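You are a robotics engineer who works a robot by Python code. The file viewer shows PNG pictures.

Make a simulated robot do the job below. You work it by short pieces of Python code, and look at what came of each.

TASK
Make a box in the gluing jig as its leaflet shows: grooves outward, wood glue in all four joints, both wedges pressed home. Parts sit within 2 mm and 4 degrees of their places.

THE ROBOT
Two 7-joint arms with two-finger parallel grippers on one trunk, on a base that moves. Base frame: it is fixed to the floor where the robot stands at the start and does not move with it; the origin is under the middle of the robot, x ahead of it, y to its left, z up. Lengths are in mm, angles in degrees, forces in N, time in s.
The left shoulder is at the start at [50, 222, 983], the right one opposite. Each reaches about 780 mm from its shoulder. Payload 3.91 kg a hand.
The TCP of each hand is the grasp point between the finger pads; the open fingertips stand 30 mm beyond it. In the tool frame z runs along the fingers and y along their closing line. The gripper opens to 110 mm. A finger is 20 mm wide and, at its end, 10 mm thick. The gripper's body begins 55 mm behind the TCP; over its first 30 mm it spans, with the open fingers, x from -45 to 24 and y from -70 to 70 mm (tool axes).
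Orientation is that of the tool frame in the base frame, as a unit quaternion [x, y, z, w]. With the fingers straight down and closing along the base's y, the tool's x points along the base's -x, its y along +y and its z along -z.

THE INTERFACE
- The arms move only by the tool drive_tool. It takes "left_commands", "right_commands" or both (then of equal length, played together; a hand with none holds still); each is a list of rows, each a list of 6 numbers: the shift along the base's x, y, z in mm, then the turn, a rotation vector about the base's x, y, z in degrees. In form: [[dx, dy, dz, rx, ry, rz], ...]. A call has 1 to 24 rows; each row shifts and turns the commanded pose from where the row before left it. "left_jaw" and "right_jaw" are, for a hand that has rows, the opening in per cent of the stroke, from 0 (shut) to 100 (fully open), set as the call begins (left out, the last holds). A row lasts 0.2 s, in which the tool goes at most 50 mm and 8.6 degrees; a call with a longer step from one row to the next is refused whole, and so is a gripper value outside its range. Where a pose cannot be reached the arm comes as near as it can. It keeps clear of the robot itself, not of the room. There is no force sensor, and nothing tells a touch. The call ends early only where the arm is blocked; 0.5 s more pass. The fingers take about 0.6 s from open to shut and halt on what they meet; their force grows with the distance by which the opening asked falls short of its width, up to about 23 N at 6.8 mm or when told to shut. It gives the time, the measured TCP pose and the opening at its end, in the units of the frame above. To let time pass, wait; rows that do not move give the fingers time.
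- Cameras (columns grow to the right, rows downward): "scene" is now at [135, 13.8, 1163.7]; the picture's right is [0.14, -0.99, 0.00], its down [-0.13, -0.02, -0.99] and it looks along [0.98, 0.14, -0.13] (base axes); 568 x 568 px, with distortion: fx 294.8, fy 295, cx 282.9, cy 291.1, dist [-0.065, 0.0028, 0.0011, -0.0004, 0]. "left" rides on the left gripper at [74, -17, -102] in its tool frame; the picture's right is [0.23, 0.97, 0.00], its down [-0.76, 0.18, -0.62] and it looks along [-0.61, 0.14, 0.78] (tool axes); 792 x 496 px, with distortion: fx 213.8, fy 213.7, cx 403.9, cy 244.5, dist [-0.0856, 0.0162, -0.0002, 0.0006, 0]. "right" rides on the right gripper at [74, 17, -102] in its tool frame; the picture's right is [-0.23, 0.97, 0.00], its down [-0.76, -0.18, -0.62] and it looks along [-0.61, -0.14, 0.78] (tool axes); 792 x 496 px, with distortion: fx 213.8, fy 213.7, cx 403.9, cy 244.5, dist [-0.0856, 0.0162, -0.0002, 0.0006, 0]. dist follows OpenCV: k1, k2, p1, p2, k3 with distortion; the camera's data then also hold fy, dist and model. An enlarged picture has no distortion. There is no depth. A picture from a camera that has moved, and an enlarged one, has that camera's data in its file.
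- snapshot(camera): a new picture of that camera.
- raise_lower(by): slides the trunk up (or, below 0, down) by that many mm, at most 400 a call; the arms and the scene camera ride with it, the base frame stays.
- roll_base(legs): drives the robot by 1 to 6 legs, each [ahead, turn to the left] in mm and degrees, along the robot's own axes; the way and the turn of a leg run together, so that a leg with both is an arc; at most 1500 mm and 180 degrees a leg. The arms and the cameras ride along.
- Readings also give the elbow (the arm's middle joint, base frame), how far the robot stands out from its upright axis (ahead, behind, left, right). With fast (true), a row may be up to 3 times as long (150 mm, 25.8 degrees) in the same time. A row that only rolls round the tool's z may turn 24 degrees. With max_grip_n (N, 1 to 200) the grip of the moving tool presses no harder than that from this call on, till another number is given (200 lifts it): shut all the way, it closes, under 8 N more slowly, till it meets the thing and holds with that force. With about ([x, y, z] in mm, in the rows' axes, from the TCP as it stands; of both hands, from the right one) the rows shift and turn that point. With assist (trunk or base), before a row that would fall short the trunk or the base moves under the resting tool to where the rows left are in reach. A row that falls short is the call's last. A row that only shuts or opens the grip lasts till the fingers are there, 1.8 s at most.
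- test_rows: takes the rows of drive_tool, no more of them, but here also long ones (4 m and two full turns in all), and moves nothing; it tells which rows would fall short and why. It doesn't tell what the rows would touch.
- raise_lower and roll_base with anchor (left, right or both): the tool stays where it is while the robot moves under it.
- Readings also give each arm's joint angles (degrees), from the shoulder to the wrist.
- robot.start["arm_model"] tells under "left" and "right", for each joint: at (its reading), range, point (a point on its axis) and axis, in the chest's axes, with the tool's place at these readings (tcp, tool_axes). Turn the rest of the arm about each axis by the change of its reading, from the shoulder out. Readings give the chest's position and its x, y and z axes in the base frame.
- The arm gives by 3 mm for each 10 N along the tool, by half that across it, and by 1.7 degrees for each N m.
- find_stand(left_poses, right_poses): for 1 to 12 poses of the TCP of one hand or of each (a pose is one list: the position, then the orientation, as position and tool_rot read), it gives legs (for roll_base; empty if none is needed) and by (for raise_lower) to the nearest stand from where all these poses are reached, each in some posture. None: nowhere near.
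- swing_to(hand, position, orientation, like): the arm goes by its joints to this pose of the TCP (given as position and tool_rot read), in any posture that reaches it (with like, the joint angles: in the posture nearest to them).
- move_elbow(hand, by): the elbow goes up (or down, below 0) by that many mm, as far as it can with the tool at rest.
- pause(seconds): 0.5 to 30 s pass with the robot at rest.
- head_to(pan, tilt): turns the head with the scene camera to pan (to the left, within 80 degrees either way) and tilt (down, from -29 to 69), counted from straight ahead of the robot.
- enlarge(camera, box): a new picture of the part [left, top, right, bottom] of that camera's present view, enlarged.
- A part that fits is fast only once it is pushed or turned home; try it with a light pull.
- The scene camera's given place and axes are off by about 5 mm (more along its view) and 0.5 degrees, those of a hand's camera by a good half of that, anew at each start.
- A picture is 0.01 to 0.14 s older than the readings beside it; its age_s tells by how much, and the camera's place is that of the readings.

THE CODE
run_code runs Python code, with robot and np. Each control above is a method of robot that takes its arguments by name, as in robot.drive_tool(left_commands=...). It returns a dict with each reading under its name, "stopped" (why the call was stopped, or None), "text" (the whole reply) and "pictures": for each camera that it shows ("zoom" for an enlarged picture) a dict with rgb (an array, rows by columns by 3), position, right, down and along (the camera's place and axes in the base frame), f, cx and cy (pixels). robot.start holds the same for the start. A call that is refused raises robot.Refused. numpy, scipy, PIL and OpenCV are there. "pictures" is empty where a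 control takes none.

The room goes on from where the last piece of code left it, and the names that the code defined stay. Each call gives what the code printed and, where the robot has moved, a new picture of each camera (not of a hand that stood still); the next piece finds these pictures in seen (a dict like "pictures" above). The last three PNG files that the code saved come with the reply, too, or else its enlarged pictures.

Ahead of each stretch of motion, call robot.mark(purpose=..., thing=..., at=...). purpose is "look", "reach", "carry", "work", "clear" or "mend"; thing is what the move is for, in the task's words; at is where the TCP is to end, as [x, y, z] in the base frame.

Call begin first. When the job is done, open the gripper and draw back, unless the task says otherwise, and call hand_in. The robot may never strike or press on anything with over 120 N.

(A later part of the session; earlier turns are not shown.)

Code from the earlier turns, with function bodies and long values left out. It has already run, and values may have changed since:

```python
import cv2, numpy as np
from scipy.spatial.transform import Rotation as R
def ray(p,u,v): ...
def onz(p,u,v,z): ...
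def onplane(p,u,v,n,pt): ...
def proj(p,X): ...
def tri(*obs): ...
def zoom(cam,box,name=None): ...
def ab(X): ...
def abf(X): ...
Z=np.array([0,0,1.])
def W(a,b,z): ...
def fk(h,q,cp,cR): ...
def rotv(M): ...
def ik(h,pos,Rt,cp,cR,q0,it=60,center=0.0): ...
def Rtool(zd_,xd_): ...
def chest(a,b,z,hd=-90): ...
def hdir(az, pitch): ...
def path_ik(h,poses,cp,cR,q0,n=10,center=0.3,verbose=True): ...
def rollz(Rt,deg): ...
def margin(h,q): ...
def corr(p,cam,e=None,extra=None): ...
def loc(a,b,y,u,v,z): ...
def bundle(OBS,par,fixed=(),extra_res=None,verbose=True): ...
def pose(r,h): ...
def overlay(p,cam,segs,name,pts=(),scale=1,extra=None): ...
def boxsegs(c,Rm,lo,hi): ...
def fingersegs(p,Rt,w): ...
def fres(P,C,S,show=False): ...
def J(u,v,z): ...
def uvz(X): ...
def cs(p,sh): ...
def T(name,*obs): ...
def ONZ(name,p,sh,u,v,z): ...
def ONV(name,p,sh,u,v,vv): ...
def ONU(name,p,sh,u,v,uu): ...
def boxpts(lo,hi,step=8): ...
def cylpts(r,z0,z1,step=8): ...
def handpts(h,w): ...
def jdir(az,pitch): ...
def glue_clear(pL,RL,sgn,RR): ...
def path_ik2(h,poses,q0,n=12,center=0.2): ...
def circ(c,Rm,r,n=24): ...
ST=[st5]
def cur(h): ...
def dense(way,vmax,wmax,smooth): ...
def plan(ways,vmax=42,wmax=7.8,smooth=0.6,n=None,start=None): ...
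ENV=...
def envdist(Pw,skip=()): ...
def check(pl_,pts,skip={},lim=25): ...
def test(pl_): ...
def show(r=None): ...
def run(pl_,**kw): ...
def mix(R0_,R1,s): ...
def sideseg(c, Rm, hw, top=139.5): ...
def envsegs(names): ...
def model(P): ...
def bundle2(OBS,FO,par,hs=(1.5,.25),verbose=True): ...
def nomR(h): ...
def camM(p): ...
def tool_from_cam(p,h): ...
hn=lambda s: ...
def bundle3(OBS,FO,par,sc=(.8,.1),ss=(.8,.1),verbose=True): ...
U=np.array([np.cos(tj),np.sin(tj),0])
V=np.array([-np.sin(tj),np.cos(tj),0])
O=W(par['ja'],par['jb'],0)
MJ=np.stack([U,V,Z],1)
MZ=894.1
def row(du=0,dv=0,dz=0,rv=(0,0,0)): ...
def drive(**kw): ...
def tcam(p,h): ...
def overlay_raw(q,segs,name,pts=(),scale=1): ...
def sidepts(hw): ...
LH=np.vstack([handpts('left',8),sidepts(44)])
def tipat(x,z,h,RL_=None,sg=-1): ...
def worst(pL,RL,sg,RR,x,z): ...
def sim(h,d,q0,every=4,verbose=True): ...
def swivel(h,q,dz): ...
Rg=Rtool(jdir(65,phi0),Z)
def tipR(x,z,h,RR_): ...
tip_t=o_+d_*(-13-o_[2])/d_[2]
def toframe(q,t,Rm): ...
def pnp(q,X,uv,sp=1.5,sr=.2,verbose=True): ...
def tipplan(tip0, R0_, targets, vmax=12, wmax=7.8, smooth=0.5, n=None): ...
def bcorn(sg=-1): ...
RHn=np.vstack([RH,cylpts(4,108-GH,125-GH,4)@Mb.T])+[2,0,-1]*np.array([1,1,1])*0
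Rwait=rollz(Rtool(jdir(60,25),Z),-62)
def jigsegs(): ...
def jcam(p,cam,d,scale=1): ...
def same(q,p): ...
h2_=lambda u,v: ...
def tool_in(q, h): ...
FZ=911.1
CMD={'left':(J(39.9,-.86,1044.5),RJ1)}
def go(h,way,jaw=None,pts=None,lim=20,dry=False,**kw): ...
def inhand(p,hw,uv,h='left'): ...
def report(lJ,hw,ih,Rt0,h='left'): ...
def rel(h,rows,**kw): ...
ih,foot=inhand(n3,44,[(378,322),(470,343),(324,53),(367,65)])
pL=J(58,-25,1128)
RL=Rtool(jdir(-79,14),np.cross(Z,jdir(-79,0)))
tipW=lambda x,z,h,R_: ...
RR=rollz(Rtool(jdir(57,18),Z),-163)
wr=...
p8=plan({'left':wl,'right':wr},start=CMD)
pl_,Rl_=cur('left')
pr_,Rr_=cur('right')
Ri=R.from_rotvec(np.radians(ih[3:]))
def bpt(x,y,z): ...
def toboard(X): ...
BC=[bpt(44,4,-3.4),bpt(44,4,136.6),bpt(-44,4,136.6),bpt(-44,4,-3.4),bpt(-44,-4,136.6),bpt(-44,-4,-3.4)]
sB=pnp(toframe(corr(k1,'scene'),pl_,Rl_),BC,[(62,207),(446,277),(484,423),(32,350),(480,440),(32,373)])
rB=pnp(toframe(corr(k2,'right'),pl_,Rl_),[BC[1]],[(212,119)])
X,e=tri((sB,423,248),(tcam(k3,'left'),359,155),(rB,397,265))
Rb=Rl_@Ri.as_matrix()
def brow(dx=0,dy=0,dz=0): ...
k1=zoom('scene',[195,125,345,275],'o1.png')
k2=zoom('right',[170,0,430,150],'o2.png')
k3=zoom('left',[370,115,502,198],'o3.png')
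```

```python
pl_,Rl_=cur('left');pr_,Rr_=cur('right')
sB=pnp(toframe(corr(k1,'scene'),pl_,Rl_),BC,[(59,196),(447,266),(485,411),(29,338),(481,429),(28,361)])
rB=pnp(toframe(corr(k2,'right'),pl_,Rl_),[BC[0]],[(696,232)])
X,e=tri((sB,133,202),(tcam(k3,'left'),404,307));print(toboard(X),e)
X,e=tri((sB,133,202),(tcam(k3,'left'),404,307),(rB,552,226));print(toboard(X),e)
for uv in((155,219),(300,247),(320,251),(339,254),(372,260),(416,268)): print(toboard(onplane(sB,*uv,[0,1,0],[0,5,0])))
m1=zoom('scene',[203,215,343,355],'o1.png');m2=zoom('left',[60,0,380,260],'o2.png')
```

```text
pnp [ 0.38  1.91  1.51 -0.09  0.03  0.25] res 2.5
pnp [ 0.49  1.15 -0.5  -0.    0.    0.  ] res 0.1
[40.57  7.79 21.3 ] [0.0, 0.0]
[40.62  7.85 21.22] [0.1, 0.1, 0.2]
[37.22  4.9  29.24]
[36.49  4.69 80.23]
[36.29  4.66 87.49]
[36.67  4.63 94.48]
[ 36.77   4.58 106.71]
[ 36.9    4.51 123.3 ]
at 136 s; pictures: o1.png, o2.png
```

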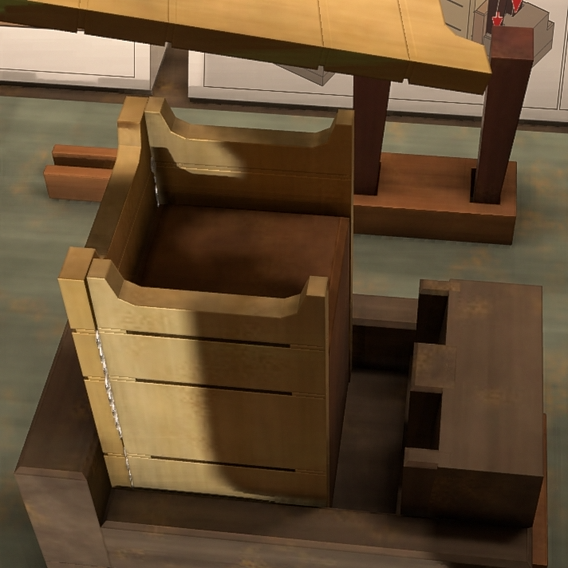

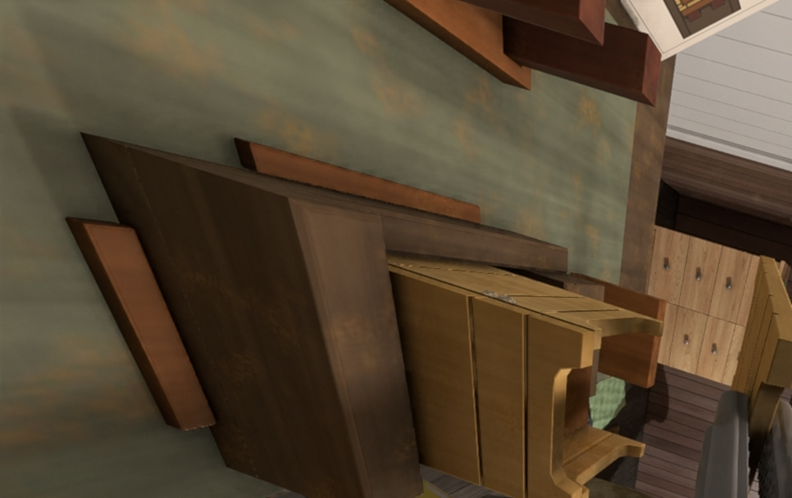

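```python
Rb=Rl_@Ri.as_matrix()
robot.mark(purpose='mend',thing='gaps in the wood glue bead on the second wide side',at=(pr_+Rb[:,2]*100).round().tolist())
r=rel('right',[brow(.3,-1.8,-1.5),brow(0,0,1.5)]+[brow(0,0,4.4)]*22,max_grip_n=22)
r=rel('right',[brow()],max_grip_n=13);show()
k1=zoom('scene',[195,125,345,275],'o1.png');k2=zoom('right',[280,0,560,150],'o2.png');k3=zoom('left',[370,105,502,188],'o3.png')
```

```text
t 141.7 stopped None chest z 1198.6
left [  58.   -23.5 1130.3] z [-0.954, -0.181, -0.241] x [0.186, -0.983, 0.005] w 7.4 q [71.2, 69.5, -72.7, 114.5, 148.3, -39.1, -158.3] elb [ 424.8  237.  1165.5]
right [ -28.4 -126.  1182. ] z [0.796, -0.522, -0.305] x [-0.084, 0.405, -0.911] w 38.7 q [82.8, 32.7, -73.3, 104.2, -117.0, 34.6, -138.3] elb [-435.3   82.  1170.4]
at 142 s; pictures: scene, right, o1.png, o2.png, o3.png
```

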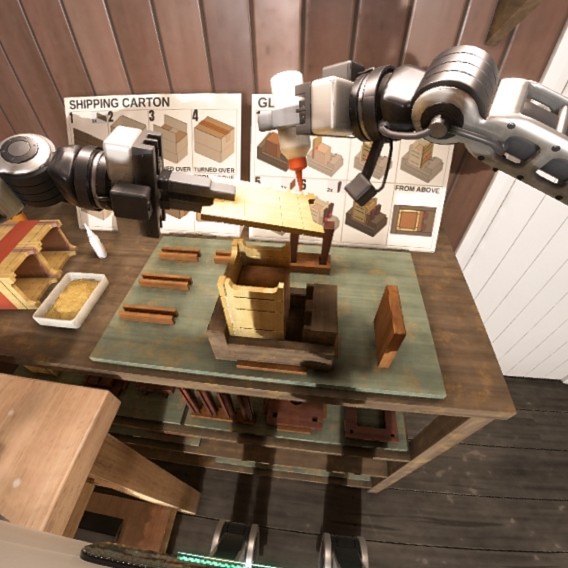

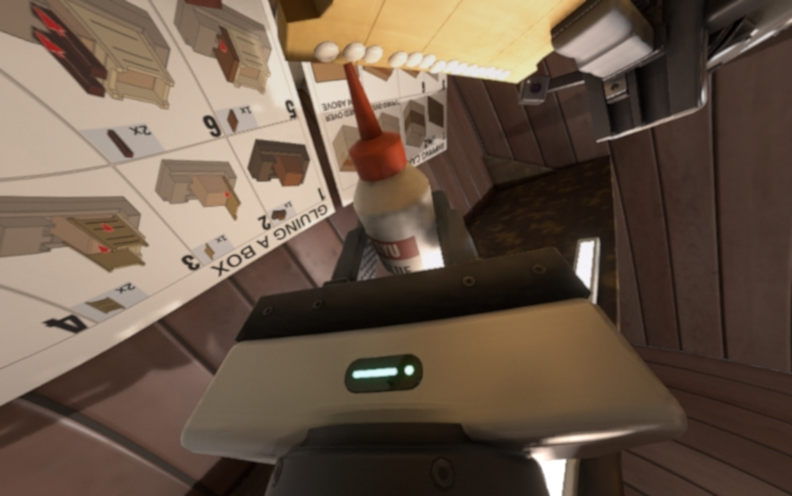

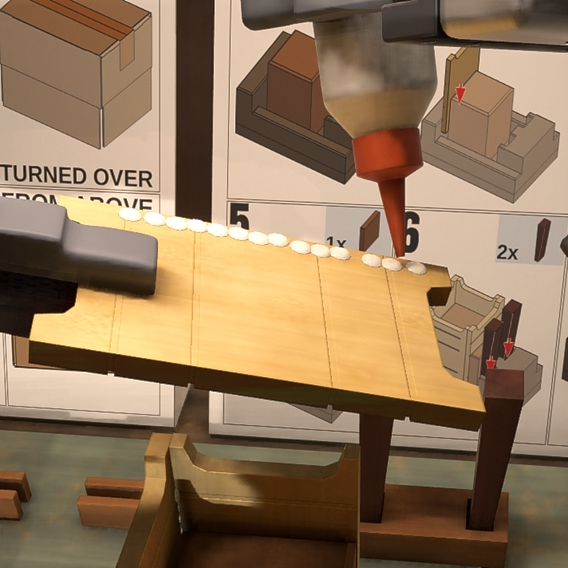

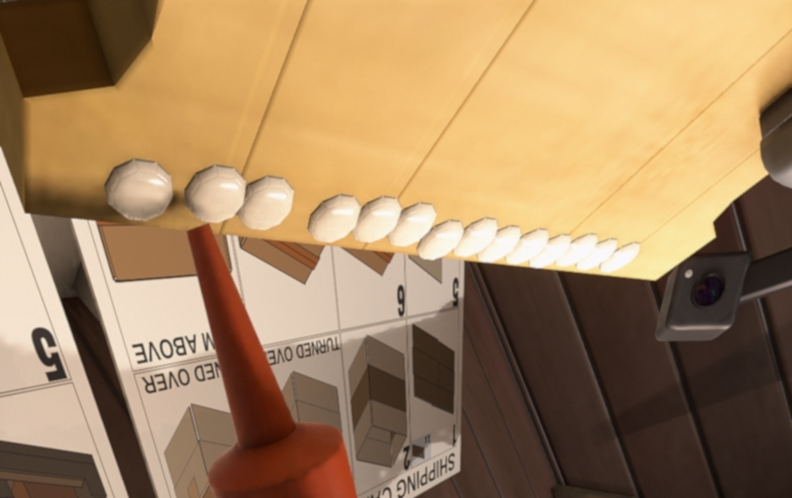

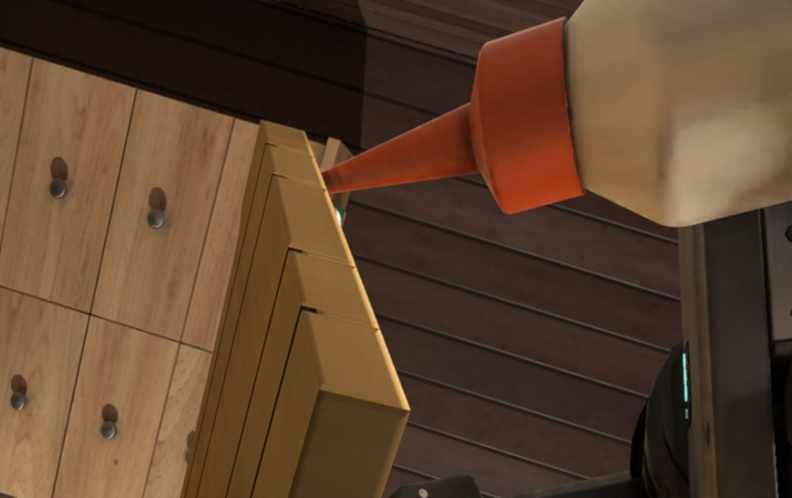

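```python
robot.mark(purpose='work',thing='wood glue on the second wide side',at=(cur('right')[0]-Rb[:,0]*79).round().tolist())
r=rel('right',[brow(-4,6,0),brow(-16,4,1),brow(-22,0,1),brow(-21,-1,1),brow(-12,-4,1),brow(-4.2,-3.6,0),brow()]);show()
k1=zoom('scene',[195,125,345,275],'o1.png');k2=zoom('right',[250,0,450,130],'o2.png')
```

```text
t 143.4 stopped None chest z 1198.6
left [  57.9  -23.6 1130.3] z [-0.954, -0.181, -0.241] x [0.186, -0.983, 0.005] w 7.4 q [71.2, 69.5, -72.7, 114.5, 148.3, -39.1, -158.3] elb [ 424.8  237.  1165.5]
right [ -47.2  -50.8 1182.9] z [0.796, -0.522, -0.305] x [-0.084, 0.405, -0.911] w 38.7 q [79.8, 40.2, -69.6, 123.1, -126.8, 41.9, -124.6] elb [-468.7  105.9 1163.7]
at 143 s; pictures: scene, right, o1.png, o2.png
```

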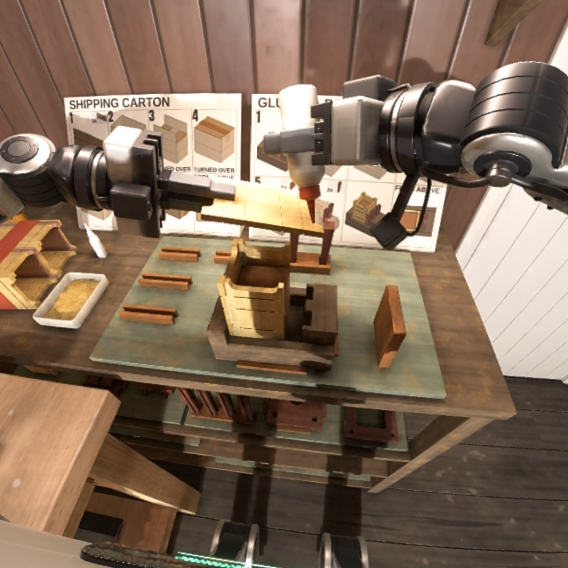

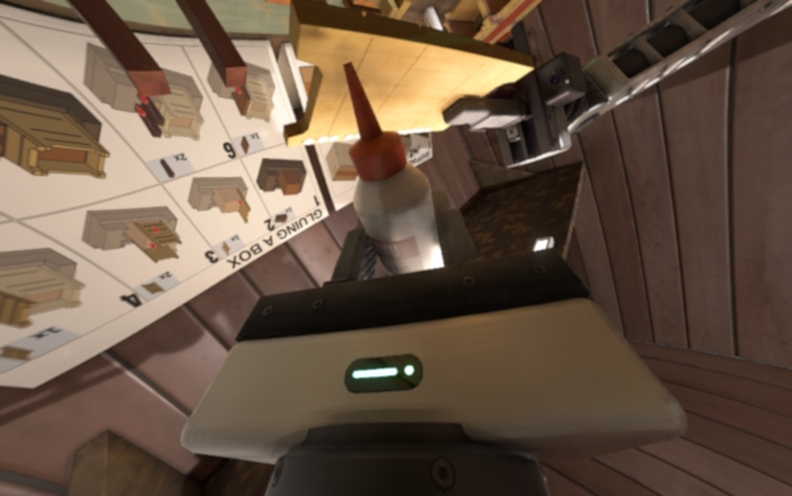

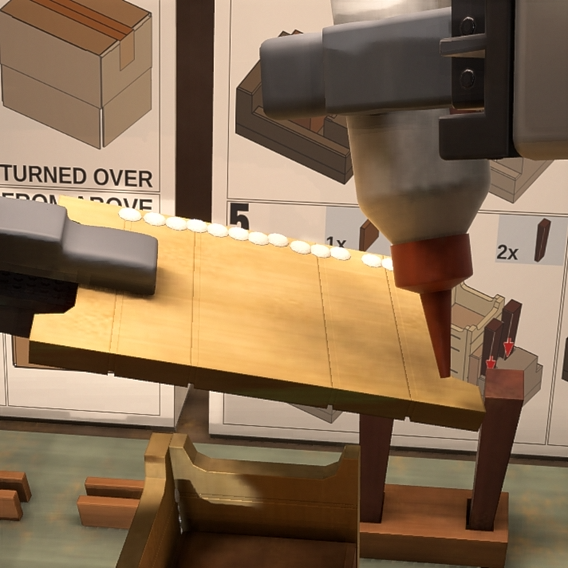

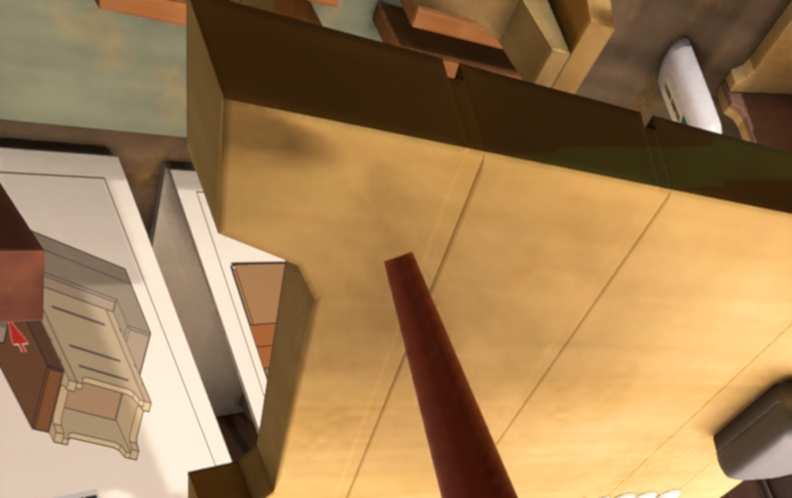

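```python
pl_,Rl_=cur('left');pr_,Rr_=cur('right')
sB=pnp(toframe(corr(k1,'scene'),pl_,Rl_),[BC[i] for i in(0,2,3,4,5)],[(59,196),(485,411),(29,338),(481,429),(28,361)])
k4=zoom('right',[270,0,560,180],'o1.png')
rB=pnp(toframe(corr(k2,'right'),pl_,Rl_),[BC[2]],[(225,98)])
X,e=tri((sB,445,376),(rB,399,257));print(toboard(X),e)
o_,d_=ray(rB,399,257);print(toboard(o_+d_*np.linalg.norm(tip_t-tcam(k2,'right')['position'])))
print(proj(same(rB,k4),[BC[1],BC[2],BC[3],BC[4],BC[5],X]))
```

```text
pnp [ 0.53  1.8   1.63 -0.05  0.06  0.21] res 2.2
pnp [ 0.83  1.4  -1.37 -0.    0.    0.  ] res 0.1
[-37.67   9.79 121.77] [0.2, 0.2]
[-37.05   9.51 121.44]
[[ 76.23 413.55]
 [ 92.68  72.27]
 [705.55 197.  ]
 [ 63.79 -11.42]
 [699.02 161.16]
 [223.07 190.06]]
at 143 s; pictures: o1.png
```

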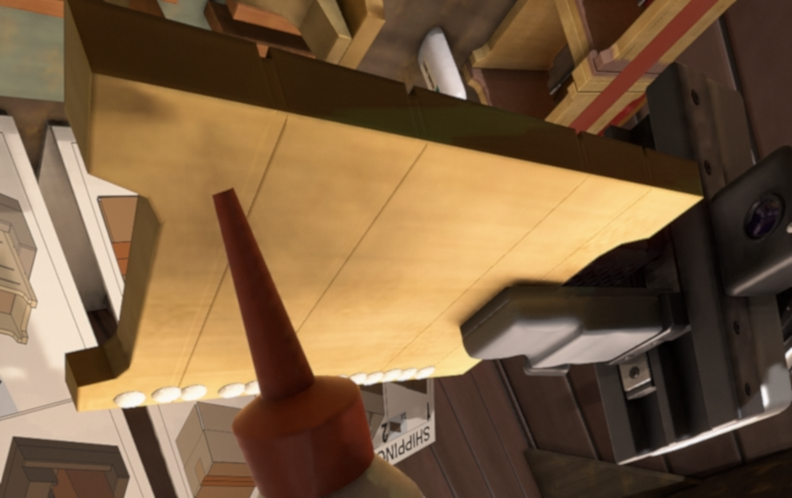

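```python
robot.mark(purpose='work',thing='wood glue on the second wide side',at=(pr_-Rb[:,2]*99).round().tolist())
r=rel('right',[brow(-1.2,-3.7,.5)])
r=rel('right',[brow(dz=-1.5)]+[brow(0,0,-4.25)]*23,max_grip_n=22)
r=rel('right',[brow()],max_grip_n=13);show()
k1=zoom('scene',[195,125,345,275],'o1.png');k2=zoom('right',[100,0,430,170],'o2.png')
```

```text
t 149.9 stopped None chest z 1198.6
left [  58.1  -23.5 1130.2] z [-0.954, -0.181, -0.241] x [0.186, -0.983, 0.005] w 7.4 q [71.2, 69.5, -72.7, 114.5, 148.2, -39.1, -158.3] elb [ 424.8  237.  1165.5]
right [  48.4  -29.6 1203.2] z [0.794, -0.523, -0.309] x [-0.084, 0.408, -0.909] w 38.9 q [82.8, 19.7, -70.3, 116.6, -137.6, 53.4, -113.8] elb [-377.4   56.7 1171.8]
at 150 s; pictures: scene, right, o1.png, o2.png
```

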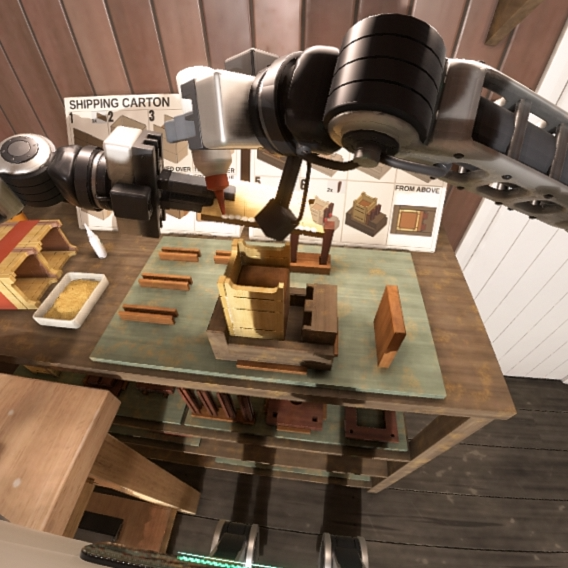

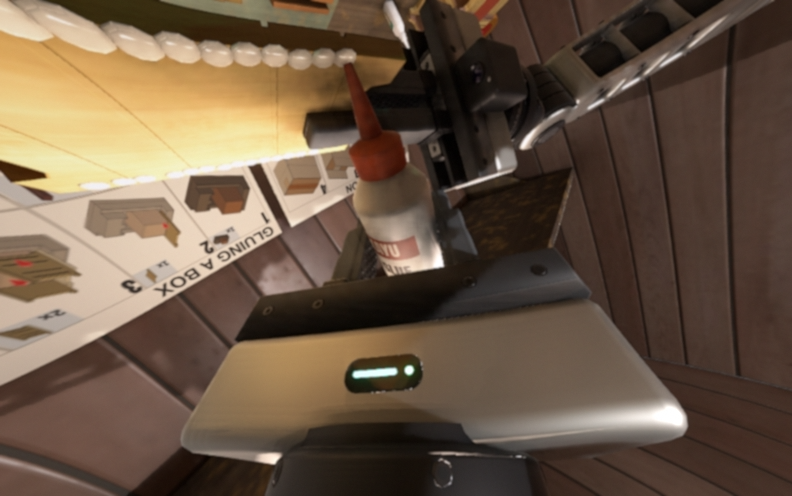

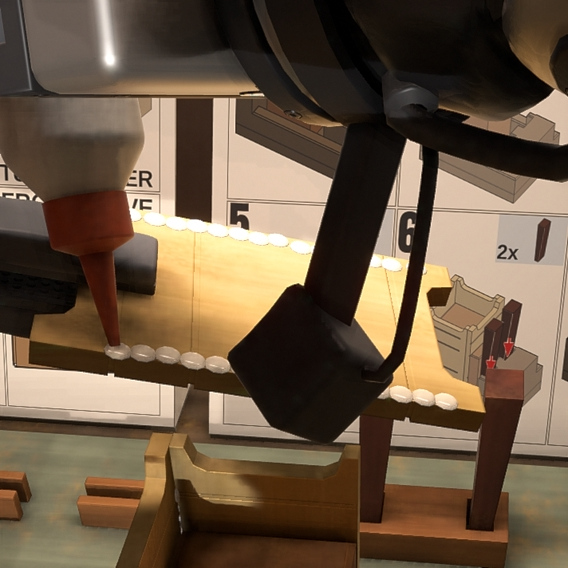

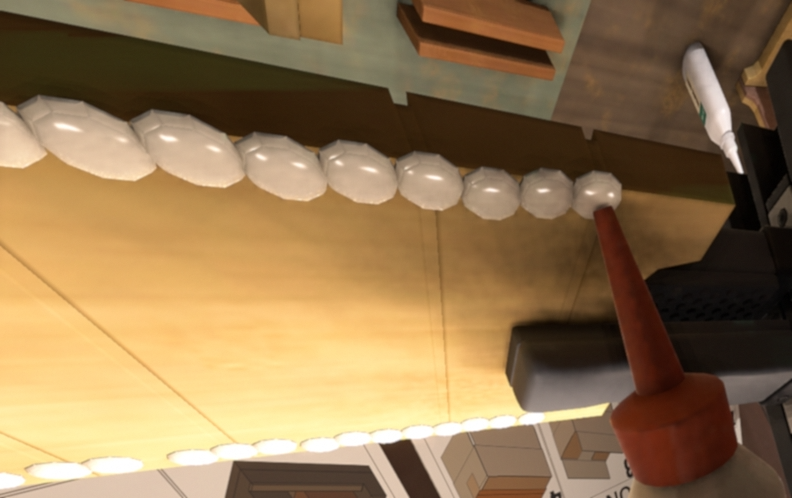

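```python
Bot0=J(-199.6,-154.6,946.2);RJ2=Rtool(-Z,V)
c0,Rc=CMD['right'];print(uvz(c0))
wr=[(c0+Z*22-U*22,Rc,22),(J(-75,-95,1200),mix(Rc,Rwait,.25)),(J(-190,-135,1130),Rwait),(Bot0+Z*70,Rg),(Bot0+Z*12,Rg,30),(Bot0,Rg,8)]
hov2=J(-46,-.2,951+136.5)
Rm_=Rtool(jdir(-45,52),U)
wl=[(pL+Z*.01,RL,.01/9),(J(-5,-8,1152),mix(RL,Rm_,.5)),(J(-72,8,1156),Rm_),(J(-86,6,1140),mix(Rm_,RJ2,.6)),(J(-60,0,1128),RJ2),(J(-48,0,1118),RJ2,15),(hov2,RJ2,14)]
p9=plan({'left':wl,'right':wr},start=CMD)
check(p9,{'left':LH,'right':RHn},lim=40);sim('left',p9['left'],ST[-1]['left_joint angles'],every=4);q=sim('right',p9['right'],ST[-1]['right_joint angles'],verbose=False)
print([round(min(envdist(a+LH@b.T)[k] for k in('W1','NB','NF','core','block'))) for a,b in zip(p9['left']['p'],p9['left']['R'])])
```

```text
[  49.   -29.1 1199.9]
left 38 rows, max 14.5 7.6 {'NB': (6.0, 38), 'core': (6.5, 38), 'block': (10.0, 35), 'NF': (6.0, 38), 'shelf': (27.5, 32), 'railF': (9.4, 38), 'railB': (9.4, 38), 'base': (39.8, 38)}
right 38 rows, max 28.4 5.9 {'board': (36.7, 38), 'mat': (0.1, 38), 'table': (14.2, 38)}
hands [3, 4, 10, 21, 32, 37, 41, 44, 47, 49, 50, 50, 49, 47, 46, 46, 49, 53, 58, 61, 64, 69, 67, 65, 65, 65, 67, 71, 77, 86, 96, 108, 119, 130, 139, 144, 144, 145, 145]
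    4 [  71.   69.  -73.  114.  148.  -39. -159.] 0.0 [ 422.   233.4 1166.8]
    8 [  71.   69.  -73.  114.  148.  -39. -159.] 0.0 [ 422.   233.4 1166.8]
    12 [  82.   70.  -82.  122.  132.  -29. -130.] 0.0 [ 422.3  229.6 1188.1]
    16 [ 111.   56. -100.  132.   80.  -35.  -38.] 0.0 [ 387.9  180.8 1262.9]
    20 [119.  34. -97. 125.  85. -58.   1.] 0.0 [ 301.7  122.7 1322.7]
    24 [121.  24. -98. 117.  92. -68.  29.] 0.0 [ 252.7  108.9 1345.8]
    28 [122.  16. -99. 107. 103. -76.  50.] 0.0 [ 214.6  100.  1352.9]
    32 [ 120.   15. -102.   98.  114.  -82.   68.] 0.0 [ 210.2   95.1 1346.4]
    36 [ 117.   18. -106.   99.  115.  -80.   75.] 0.0 [ 224.3   90.2 1330.3]
left end [ 117.   18. -107.  100.  114.  -79.   76.] elbow [ 224.6   88.2 1325.9] margin 12 min|j6| 25 err 0.0 step 27
right end [ 34.  38. -43.  77. -47.  42. -88.] elbow [-467.1  194.3 1009.5] margin 25 min|j6| 38 err 0.0 step 5
[47, 47, 47, 47, 47, 47, 47, 47, 47, 47, 47, 48, 50, 52, 52, 50, 45, 39, 35, 34, 36, 34, 30, 28, 29, 32, 30, 27, 25, 22, 21, 20, 19, 18, 14, 8, 7, 6, 6]
at 150 s; pictures: none, as the robot has not moved
```

```python
robot.mark(purpose='carry',thing='second wide side to the jig, and the wood glue bottle back to its place',at=hov2.round().tolist())
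r=run(p9);CMD['left']=(hov2,RJ2);CMD['right']=(Bot0,Rg);show();print(uvz(hov2),uvz(Bot0))
n1=zoom('left',[300,60,560,240]);overlay(n1,'left',jigsegs(),'o1.png',scale=2)
n2=zoom('scene',[200,225,355,380]);overlay(n2,'scene',jigsegs(),'o2.png',scale=2)
n3=zoom('scene',[345,205,440,300],'o3.png')
```

```text
t 158.2 stopped None chest z 1203.9
left [ -45.1    0.  1088. ] z [0.004, 0.001, -1.0] x [0.004, 1.0, 0.001] w 7.4 q [110.2, 19.0, -99.4, 100.0, 108.3, -84.7, 77.7] elb [ 229.8   79.8 1301.4]
right [-198.9 -156.2  948.5] z [0.898, -0.416, -0.143] x [0.13, -0.06, 0.99] w 38.9 q [34.2, 37.6, -41.9, 76.5, -48.7, 42.5, -87.3] elb [-464.9  194.9 1010.9]
[ -46.    -0.2 1087.5] [-199.6 -154.6  946.2]
at 158 s; pictures: scene, right, left, o1.png, o2.png, o3.png
```

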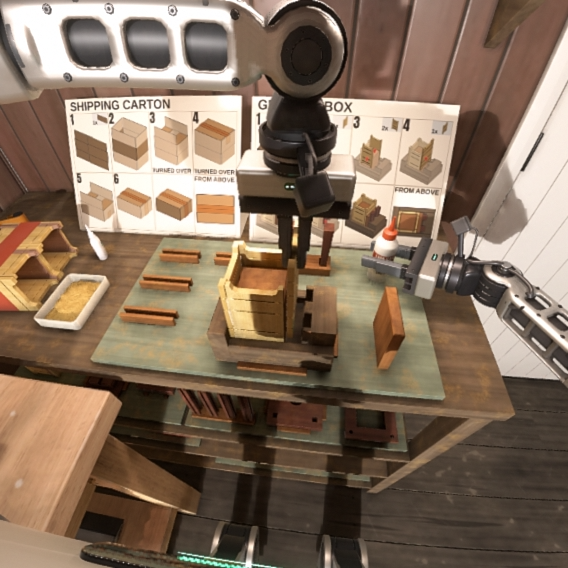

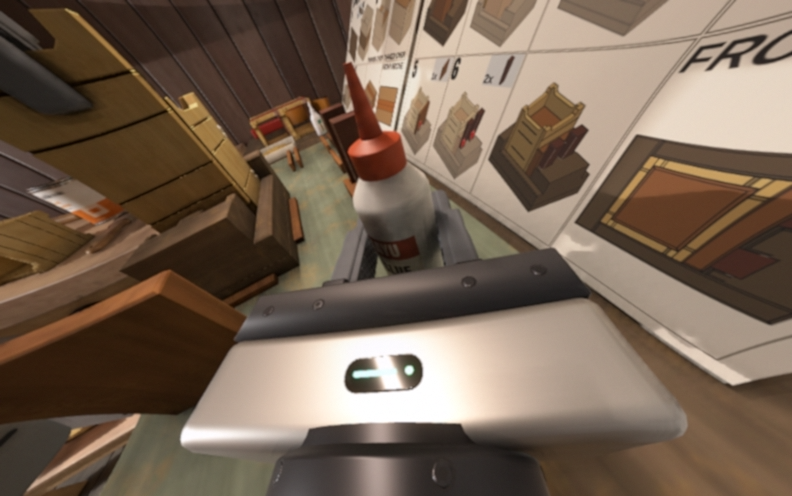

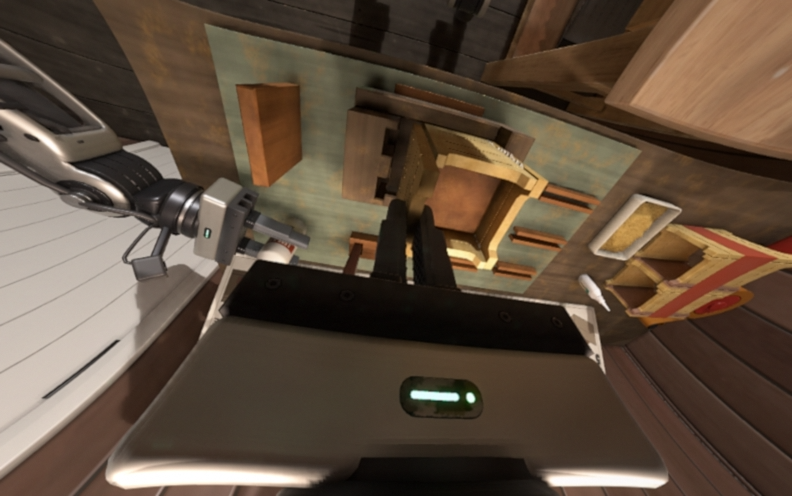

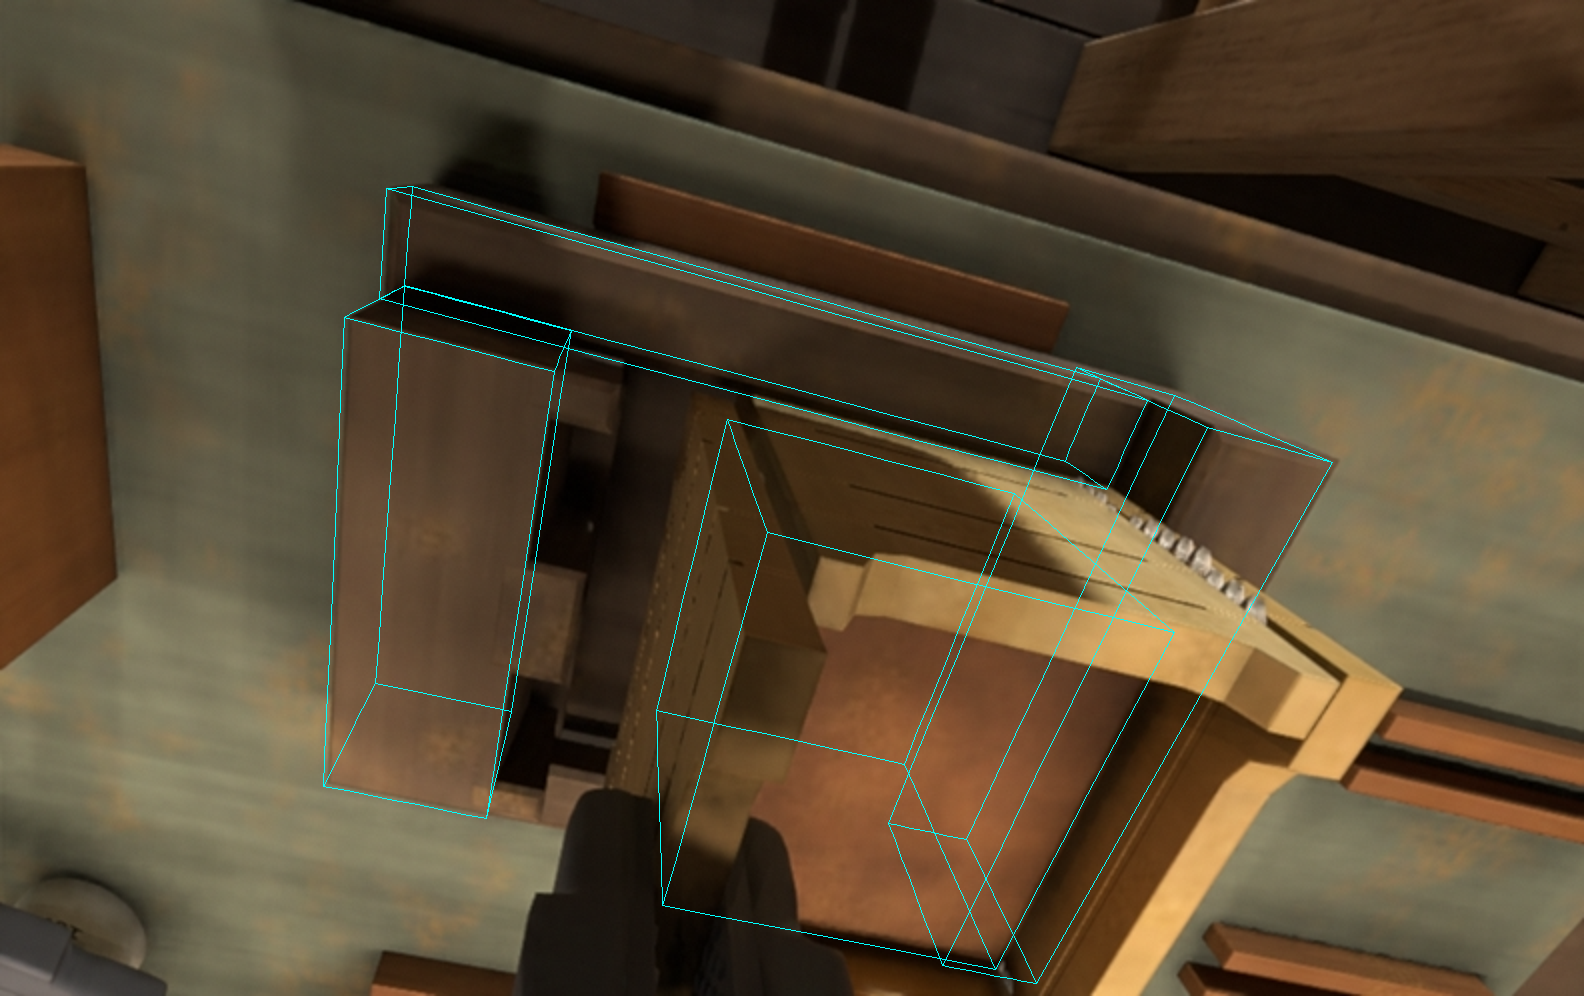

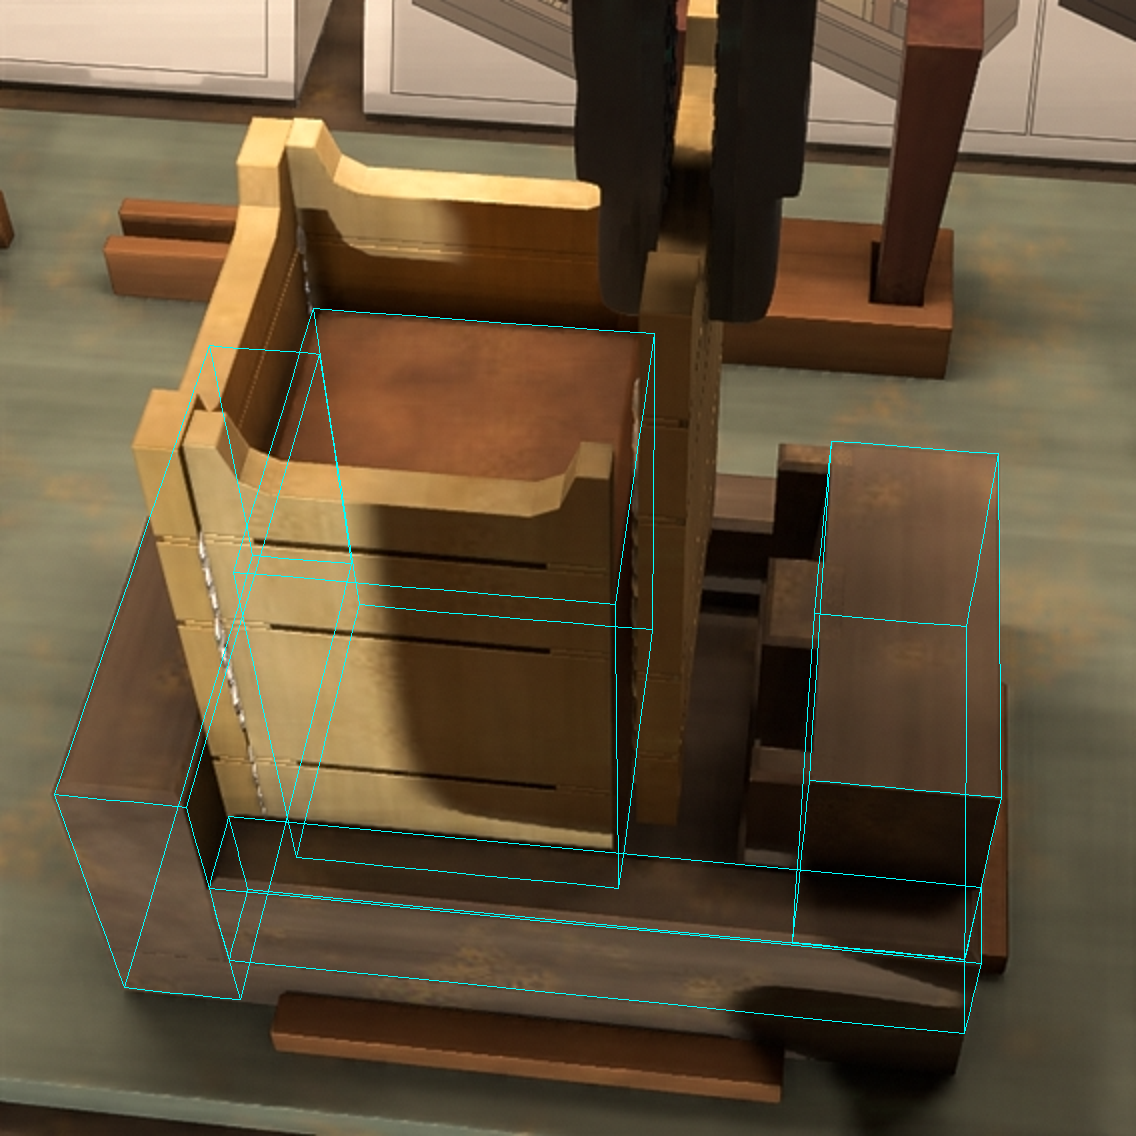

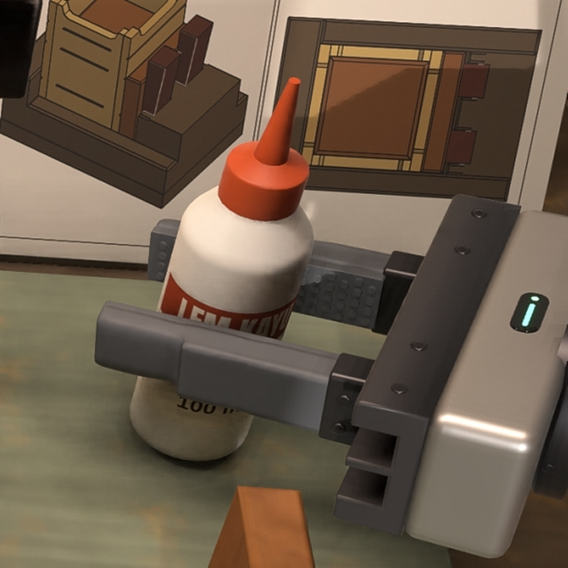

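```python
lJ=jcam(n1,'left',dict(kOF=(348,318),kOB=(327,784),wOF=(1339,459),W1OF=(1403,687)),2)
sJ=jcam(n2,'scene',dict(wOF=(53,794),kOF=(1001,798),kOB=(998,454),W1OF=(133,446)),2)
report(lJ,44,ih,RJ2)
print('foot',tri((sJ,*h2_(637,822)),(lJ,*h2_(735,399))),tri((sJ,*h2_(676,825)),(lJ,*h2_(695,391))))
print('top',tri((sJ,*h2_(639,313)),(lJ,*h2_(826,652))))
print('NF top right',tri((sJ,*h2_(610,477)),(lJ,*h2_(820,557))),'left',tri((sJ,*h2_(184,447)),(lJ,*h2_(1338,684))))
print('bottle tip',uvz(onplane(corr(n3,'scene'),295,81,V,J(0,-155,0))))
```

```text
pnp [-0.72 -0.59 -0.06  0.03 -0.02 -0.09] res 1.4
pnp [-0.13 -0.27 -0.19  0.   -0.01 -0.01] res 0.2
tcp [ -45.3    -0.3  1086.69] rot err [ 0.2  -0.3  -0.26]
foot +x [-43.83  44.32 950.25]
foot -x [-44.23 -43.68 950.15]
top +x [ -45.14   44.16 1090.24]
top -x [ -45.55  -43.84 1090.14]
foot (array([-40.3 ,  44.54, 951.82]), [0.3, 0.3]) (array([-48.09,  44.07, 951.28]), [0.2, 0.2])
top (array([ -41.12,   44.05, 1089.9 ]), [0.2, 0.2])
NF top right (array([ -36.15,   43.21, 1051.67]), [0.1, 0.1]) left (array([  36.12,   42.78, 1050.44]), [0.1, 0.1])
bottle tip [-199.8 -155.  1034.1]
at 158 s; pictures: none, as the robot has not moved
```

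```python
robot.mark(purpose='carry',thing='second wide side into the jig',at=J(-40,-.4,1047.6).round().tolist())
lr=[row(.3,-.2,-2,(0,.2,.25)),row(dz=-5),row(dz=-7),row(dz=-8),row(dz=-8),row(.7,0,-5.5),row(1.6,0,-2.8),row(2.2,0,-.4),row(1.6,0,-.3),row(.6,0,-1.2),row(0,0,-1),row()]
rr=[row(dz=-1.2),row(dz=-1.1)]+[row()]*(len(lr)-2)
r=drive(left_commands=lr,right_commands=rr)
for h,rows in(('left',lr),('right',rr)):
    p,Rm=CMD[h]
    for w in rows: p=p+np.array(w[:3]);Rm=R.from_rotvec(np.radians(w[3:])).as_matrix()@Rm
    CMD[h]=(p,Rm)
show()
n1=zoom('left',[320,70,600,260],'o1.png');n2=zoom('scene',[205,230,345,370],'o2.png')
report(toframe(corr(n1,'left'),O,MJ),44,ih,RJ2)
```

```text
t 160.8 stopped None chest z 1204.0
left [ -41.4   -0.2 1049.1] z [0.0, 0.0, -1.0] x [-0.003, 1.0, 0.0] w 7.4 q [106.2, 20.1, -102.0, 102.4, 103.7, -80.8, 79.3] elb [ 236.7   73.9 1278.6]
right [-198.8 -156.4  946.5] z [0.898, -0.416, -0.143] x [0.13, -0.06, 0.99] w 38.9 q [34.2, 37.2, -41.9, 75.8, -48.7, 42.8, -87.8] elb [-460.6  188.7 1010.1]
tcp [ -41.1     1.27 1048.79] rot err [-0.08  0.03  0.28]
foot +x [-40.85  45.24 912.13]
foot -x [-40.42 -42.76 912.45]
top +x [ -41.35   45.75 1052.13]
top -x [ -40.92  -42.25 1052.45]
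at 161 s; pictures: scene, left, o1.png, o2.png
```

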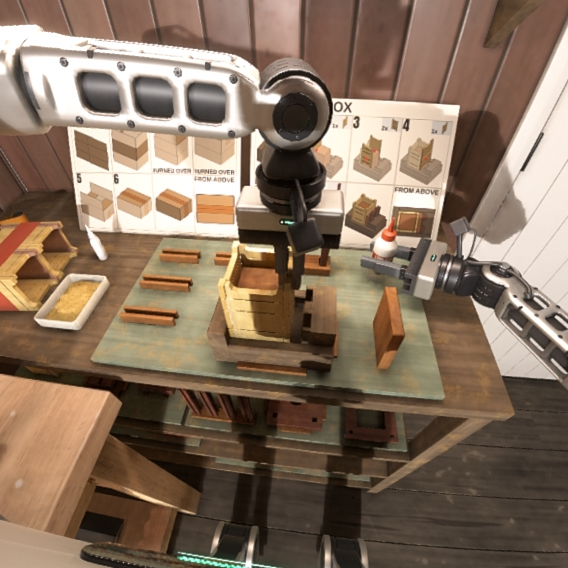

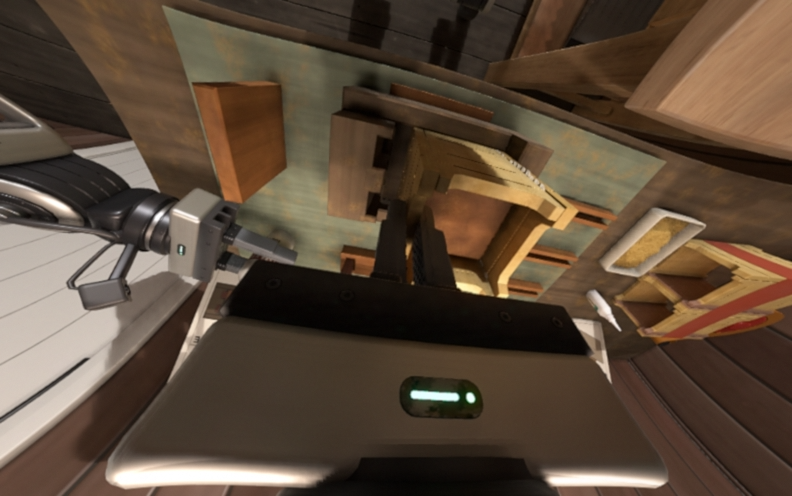

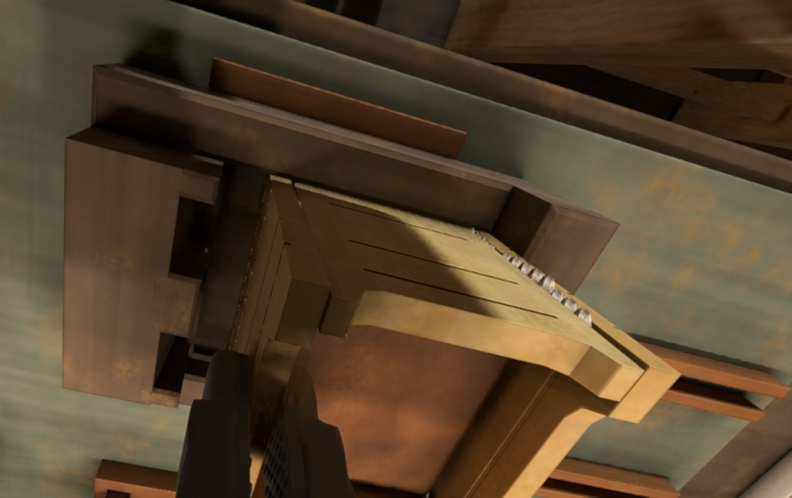

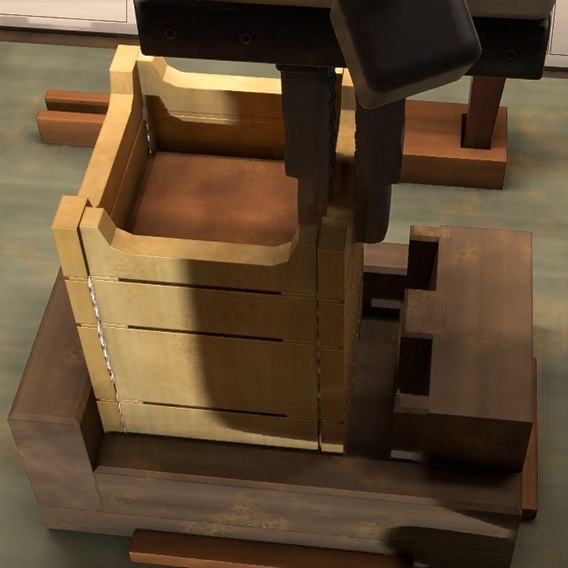

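```python
r=rel('left',[row(.9,0,-.2),row(.3,0,-1),row()]);show()
n1=zoom('left',[320,70,600,260]);n2=zoom('scene',[245,260,340,355],'o2.png');n3=zoom('right',[120,60,320,280],'o1.png')
report(toframe(corr(n1,'left'),O,MJ),44,ih,RJ2)
```

```text
t 161.5 stopped None chest z 1204.0
left [ -41.3   -0.3 1049.1] z [-0.003, 0.0, -1.0] x [-0.003, 1.0, 0.0] w 7.4 q [106.2, 20.1, -101.9, 102.4, 103.6, -80.8, 79.3] elb [ 236.7   73.9 1278.6]
right [-198.9 -156.2  946.6] z [0.898, -0.416, -0.143] x [0.13, -0.06, 0.99] w 38.9 q [34.2, 37.2, -41.8, 75.8, -48.7, 42.8, -87.8] elb [-460.6  188.7 1010.1]
tcp [ -41.07    1.25 1048.67] rot err [-0.07  0.07  0.28]
foot +x [-40.89  45.24 912.02]
foot -x [-40.47 -42.76 912.33]
top +x [ -41.31   45.73 1052.02]
top -x [ -40.88  -42.27 1052.33]
at 162 s; pictures: scene, o2.png, o1.png
```

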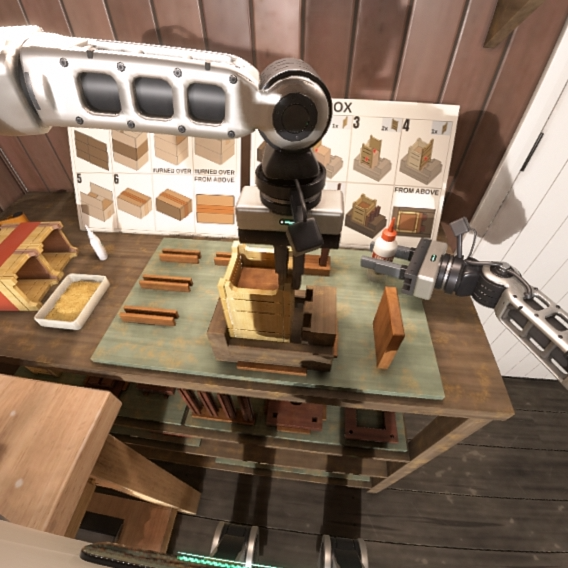

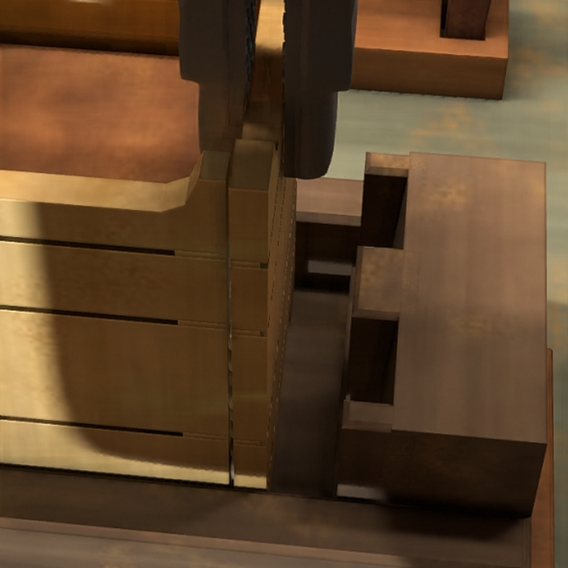

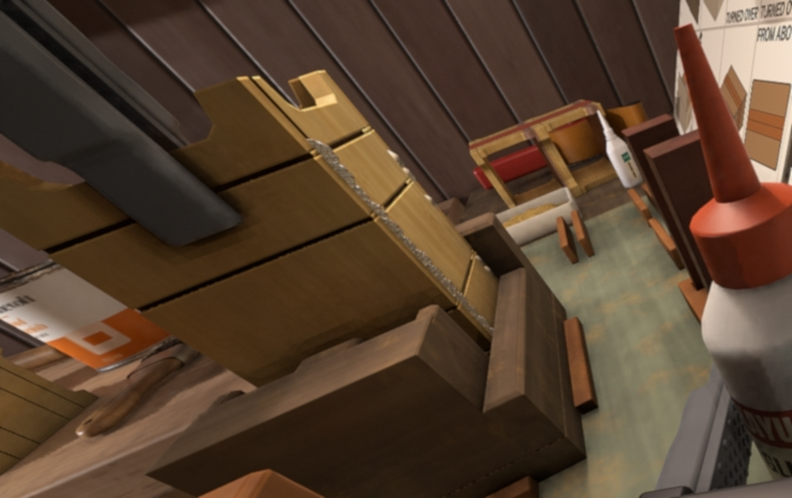

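```python
ENV['W2']=((-44.8,-44,FZ),(-36,45,FZ+141));ENV['bottle']=((-219.5,-175,895),(-180,-135,1033))
cl,Rcl=CMD['left'];cr,Rcr=CMD['right'];print(uvz(cl),uvz(cr))
park=J(175,55,1135);RP=Rtool(-Z,U);gP=J(-189.7-4.5,5.4,999)
wl=[(cl+Z*3-U*1.6,Rcl,1.5),(J(-40.5,0,1105),RJ2,22),(J(60,30,1130),RJ2),(park,RJ2),(park+Z*.01,RJ2,.01/8)]
wr=[(cr+Z*.01,Rcr,.01/2),(cr-Rg[:,2]*66+Z*10,Rg,25),(J(-275,-85,1060),Rtool(jdir(70,38),Z)),(J(-215,-10,1075),mix(Rtool(jdir(70,38),Z),RP,.85)),(gP+Z*52,RP),(gP,RP,18)]
p10=plan({'left':wl,'right':wr},start=CMD)
check(p10,{'left':handpts('left',30),'right':handpts('right',108)},lim=30);sim('left',p10['left'],ST[-1]['left_joint angles'],verbose=False);q=sim('right',p10['right'],ST[-1]['right_joint angles'],every=4)
print([round(envdist(a+handpts('right',108)@b.T)['board']) for a,b in zip(p10['right']['p'],p10['right']['R'])])
pp=plan({'right':[(gP+Z*100,RP),(J(-57,0,1100),RP),(J(-57,0,1016),RP),(J(-57,0,1090),RP),(J(-94,-163,1080),RP),(J(-94,-163,1005),RP),(J(-34,-163,1005),RP)]},start={'right':(gP,RP)});sim('right',pp['right'],q,every=3)
```

```text
[ -37.8   -0.4 1045.1] [-199.6 -154.6  943.9]
left 21 rows, max 41.1 0.1 {'core': (3.8, 0), 'NB': (24.7, 3), 'NF': (25.3, 3), 'W2': (8.0, 0)}
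right 21 rows, max 27.4 7.9 {'mat': (12.9, 2), 'table': (26.1, 2), 'bottle': (25.0, 2), 'board': (10.4, 19)}
hands [144, 144, 144, 145, 152, 168, 186, 210, 242, 268, 298, 300, 300, 300, 276, 248, 218, 196, 195, 200, 204, 205]
left end [119.  63. -97. 122. 111. -99.  59.] elbow [ 407.6  217.6 1272.1] margin 16 min|j6| 81 err 0.0 step 8
    4 [ 32.  41. -40.  79. -47.  44. -88.] 0.0 [-477.5  205.3 1010.8]
    8 [ 42.  61. -47.  97. -57.  46. -63.] 0.0 [-546.3  225.  1093.4]
    12 [ 67.  60. -58. 108. -80.  73. -32.] 0.0 [-542.5  186.3 1147.7]
    16 [ 81.  43. -69. 113. -89. 100. -18.] 0.0 [-482.7  113.8 1174.7]
    20 [ 77.  38. -77. 114. -97.  99. -16.] 0.0 [-462.7  102.8 1150.4]
right end [ 77.  38. -77. 114. -98.  98. -16.] elbow [-462.8  103.1 1149.4] margin 12 min|j6| 43 err 0.0 step 13
[37, 37, 37, 37, 37, 38, 38, 33, 29, 42, 55, 56, 54, 53, 53, 54, 48, 32, 16, 10, 10, 10]
    3 [ 84.  37. -71. 112. -88. 106. -14.] 0.0 [-455.8   93.5 1184.1]
    6 [ 90.  18. -73. 100. -87. 107.  -7.] 0.0 [-363.9   54.  1205.1]
    9 [ 84.  12. -79.  97. -95. 100.  -6.] 0.0 [-336.6   50.1 1174.5]
    12 [ 90.  11. -76.  82. -92. 104. -18.] 0.0 [-329.2   48.  1206.2]
    15 [ 90.   3. -79.  51. -97.  99. -42.] 0.0 [-290.5   46.1 1207. ]
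    18 [  86.   -8.  -81.   37. -100.   93.  -45.] 0.0 [-229.7   53.8 1185.5]
right end [  86.  -10.  -81.   35. -100.   92.  -45.] elbow [-222.3   55.5 1186.3] margin 7 min|j6| 92 err 0.0 step 13
at 162 s; pictures: none, as the robot has not moved
```

```python
robot.mark(purpose='reach',thing='press board (right hand), after letting go of the side and the bottle',at=gP.round().tolist())
r=run(p10,left_jaw=28,right_jaw=100);CMD['left']=(park,RJ2);CMD['right']=(gP,RP);show();print(uvz(gP))
def boardsegs(c,Rm): return boxsegs(c,Rm,(-8,-43.4,0),(8,43.4,93))
n1=zoom('right',[250,90,560,290]);overlay(n1,'right',boardsegs(J(-189.7,5.4,MZ),MJ),'o1.png',scale=2)
n2=zoom('scene',[205,230,345,370],'o2.png');n3=zoom('scene',[335,215,475,380],'o3.png')
```

```text
t 166.9 stopped None chest z 1202.3
left [ 174.9   55.3 1133.4] z [0.008, -0.001, -1.0] x [0.004, 1.0, -0.001] w 30.9 q [119.7, 63.0, -98.3, 121.8, 110.8, -98.7, 58.5] elb [ 405.9  216.3 1273.3]
right [-195.7    5.  1000.9] z [-0.007, 0.005, -1.0] x [1.0, -0.0, -0.007] w 109.8 q [77.0, 38.4, -77.1, 113.3, -97.4, 98.6, -16.2] elb [-464.1  104.8 1153.1]
[-194.2    5.4  999. ]
at 167 s; pictures: scene, right, left, o1.png, o2.png, o3.png
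```

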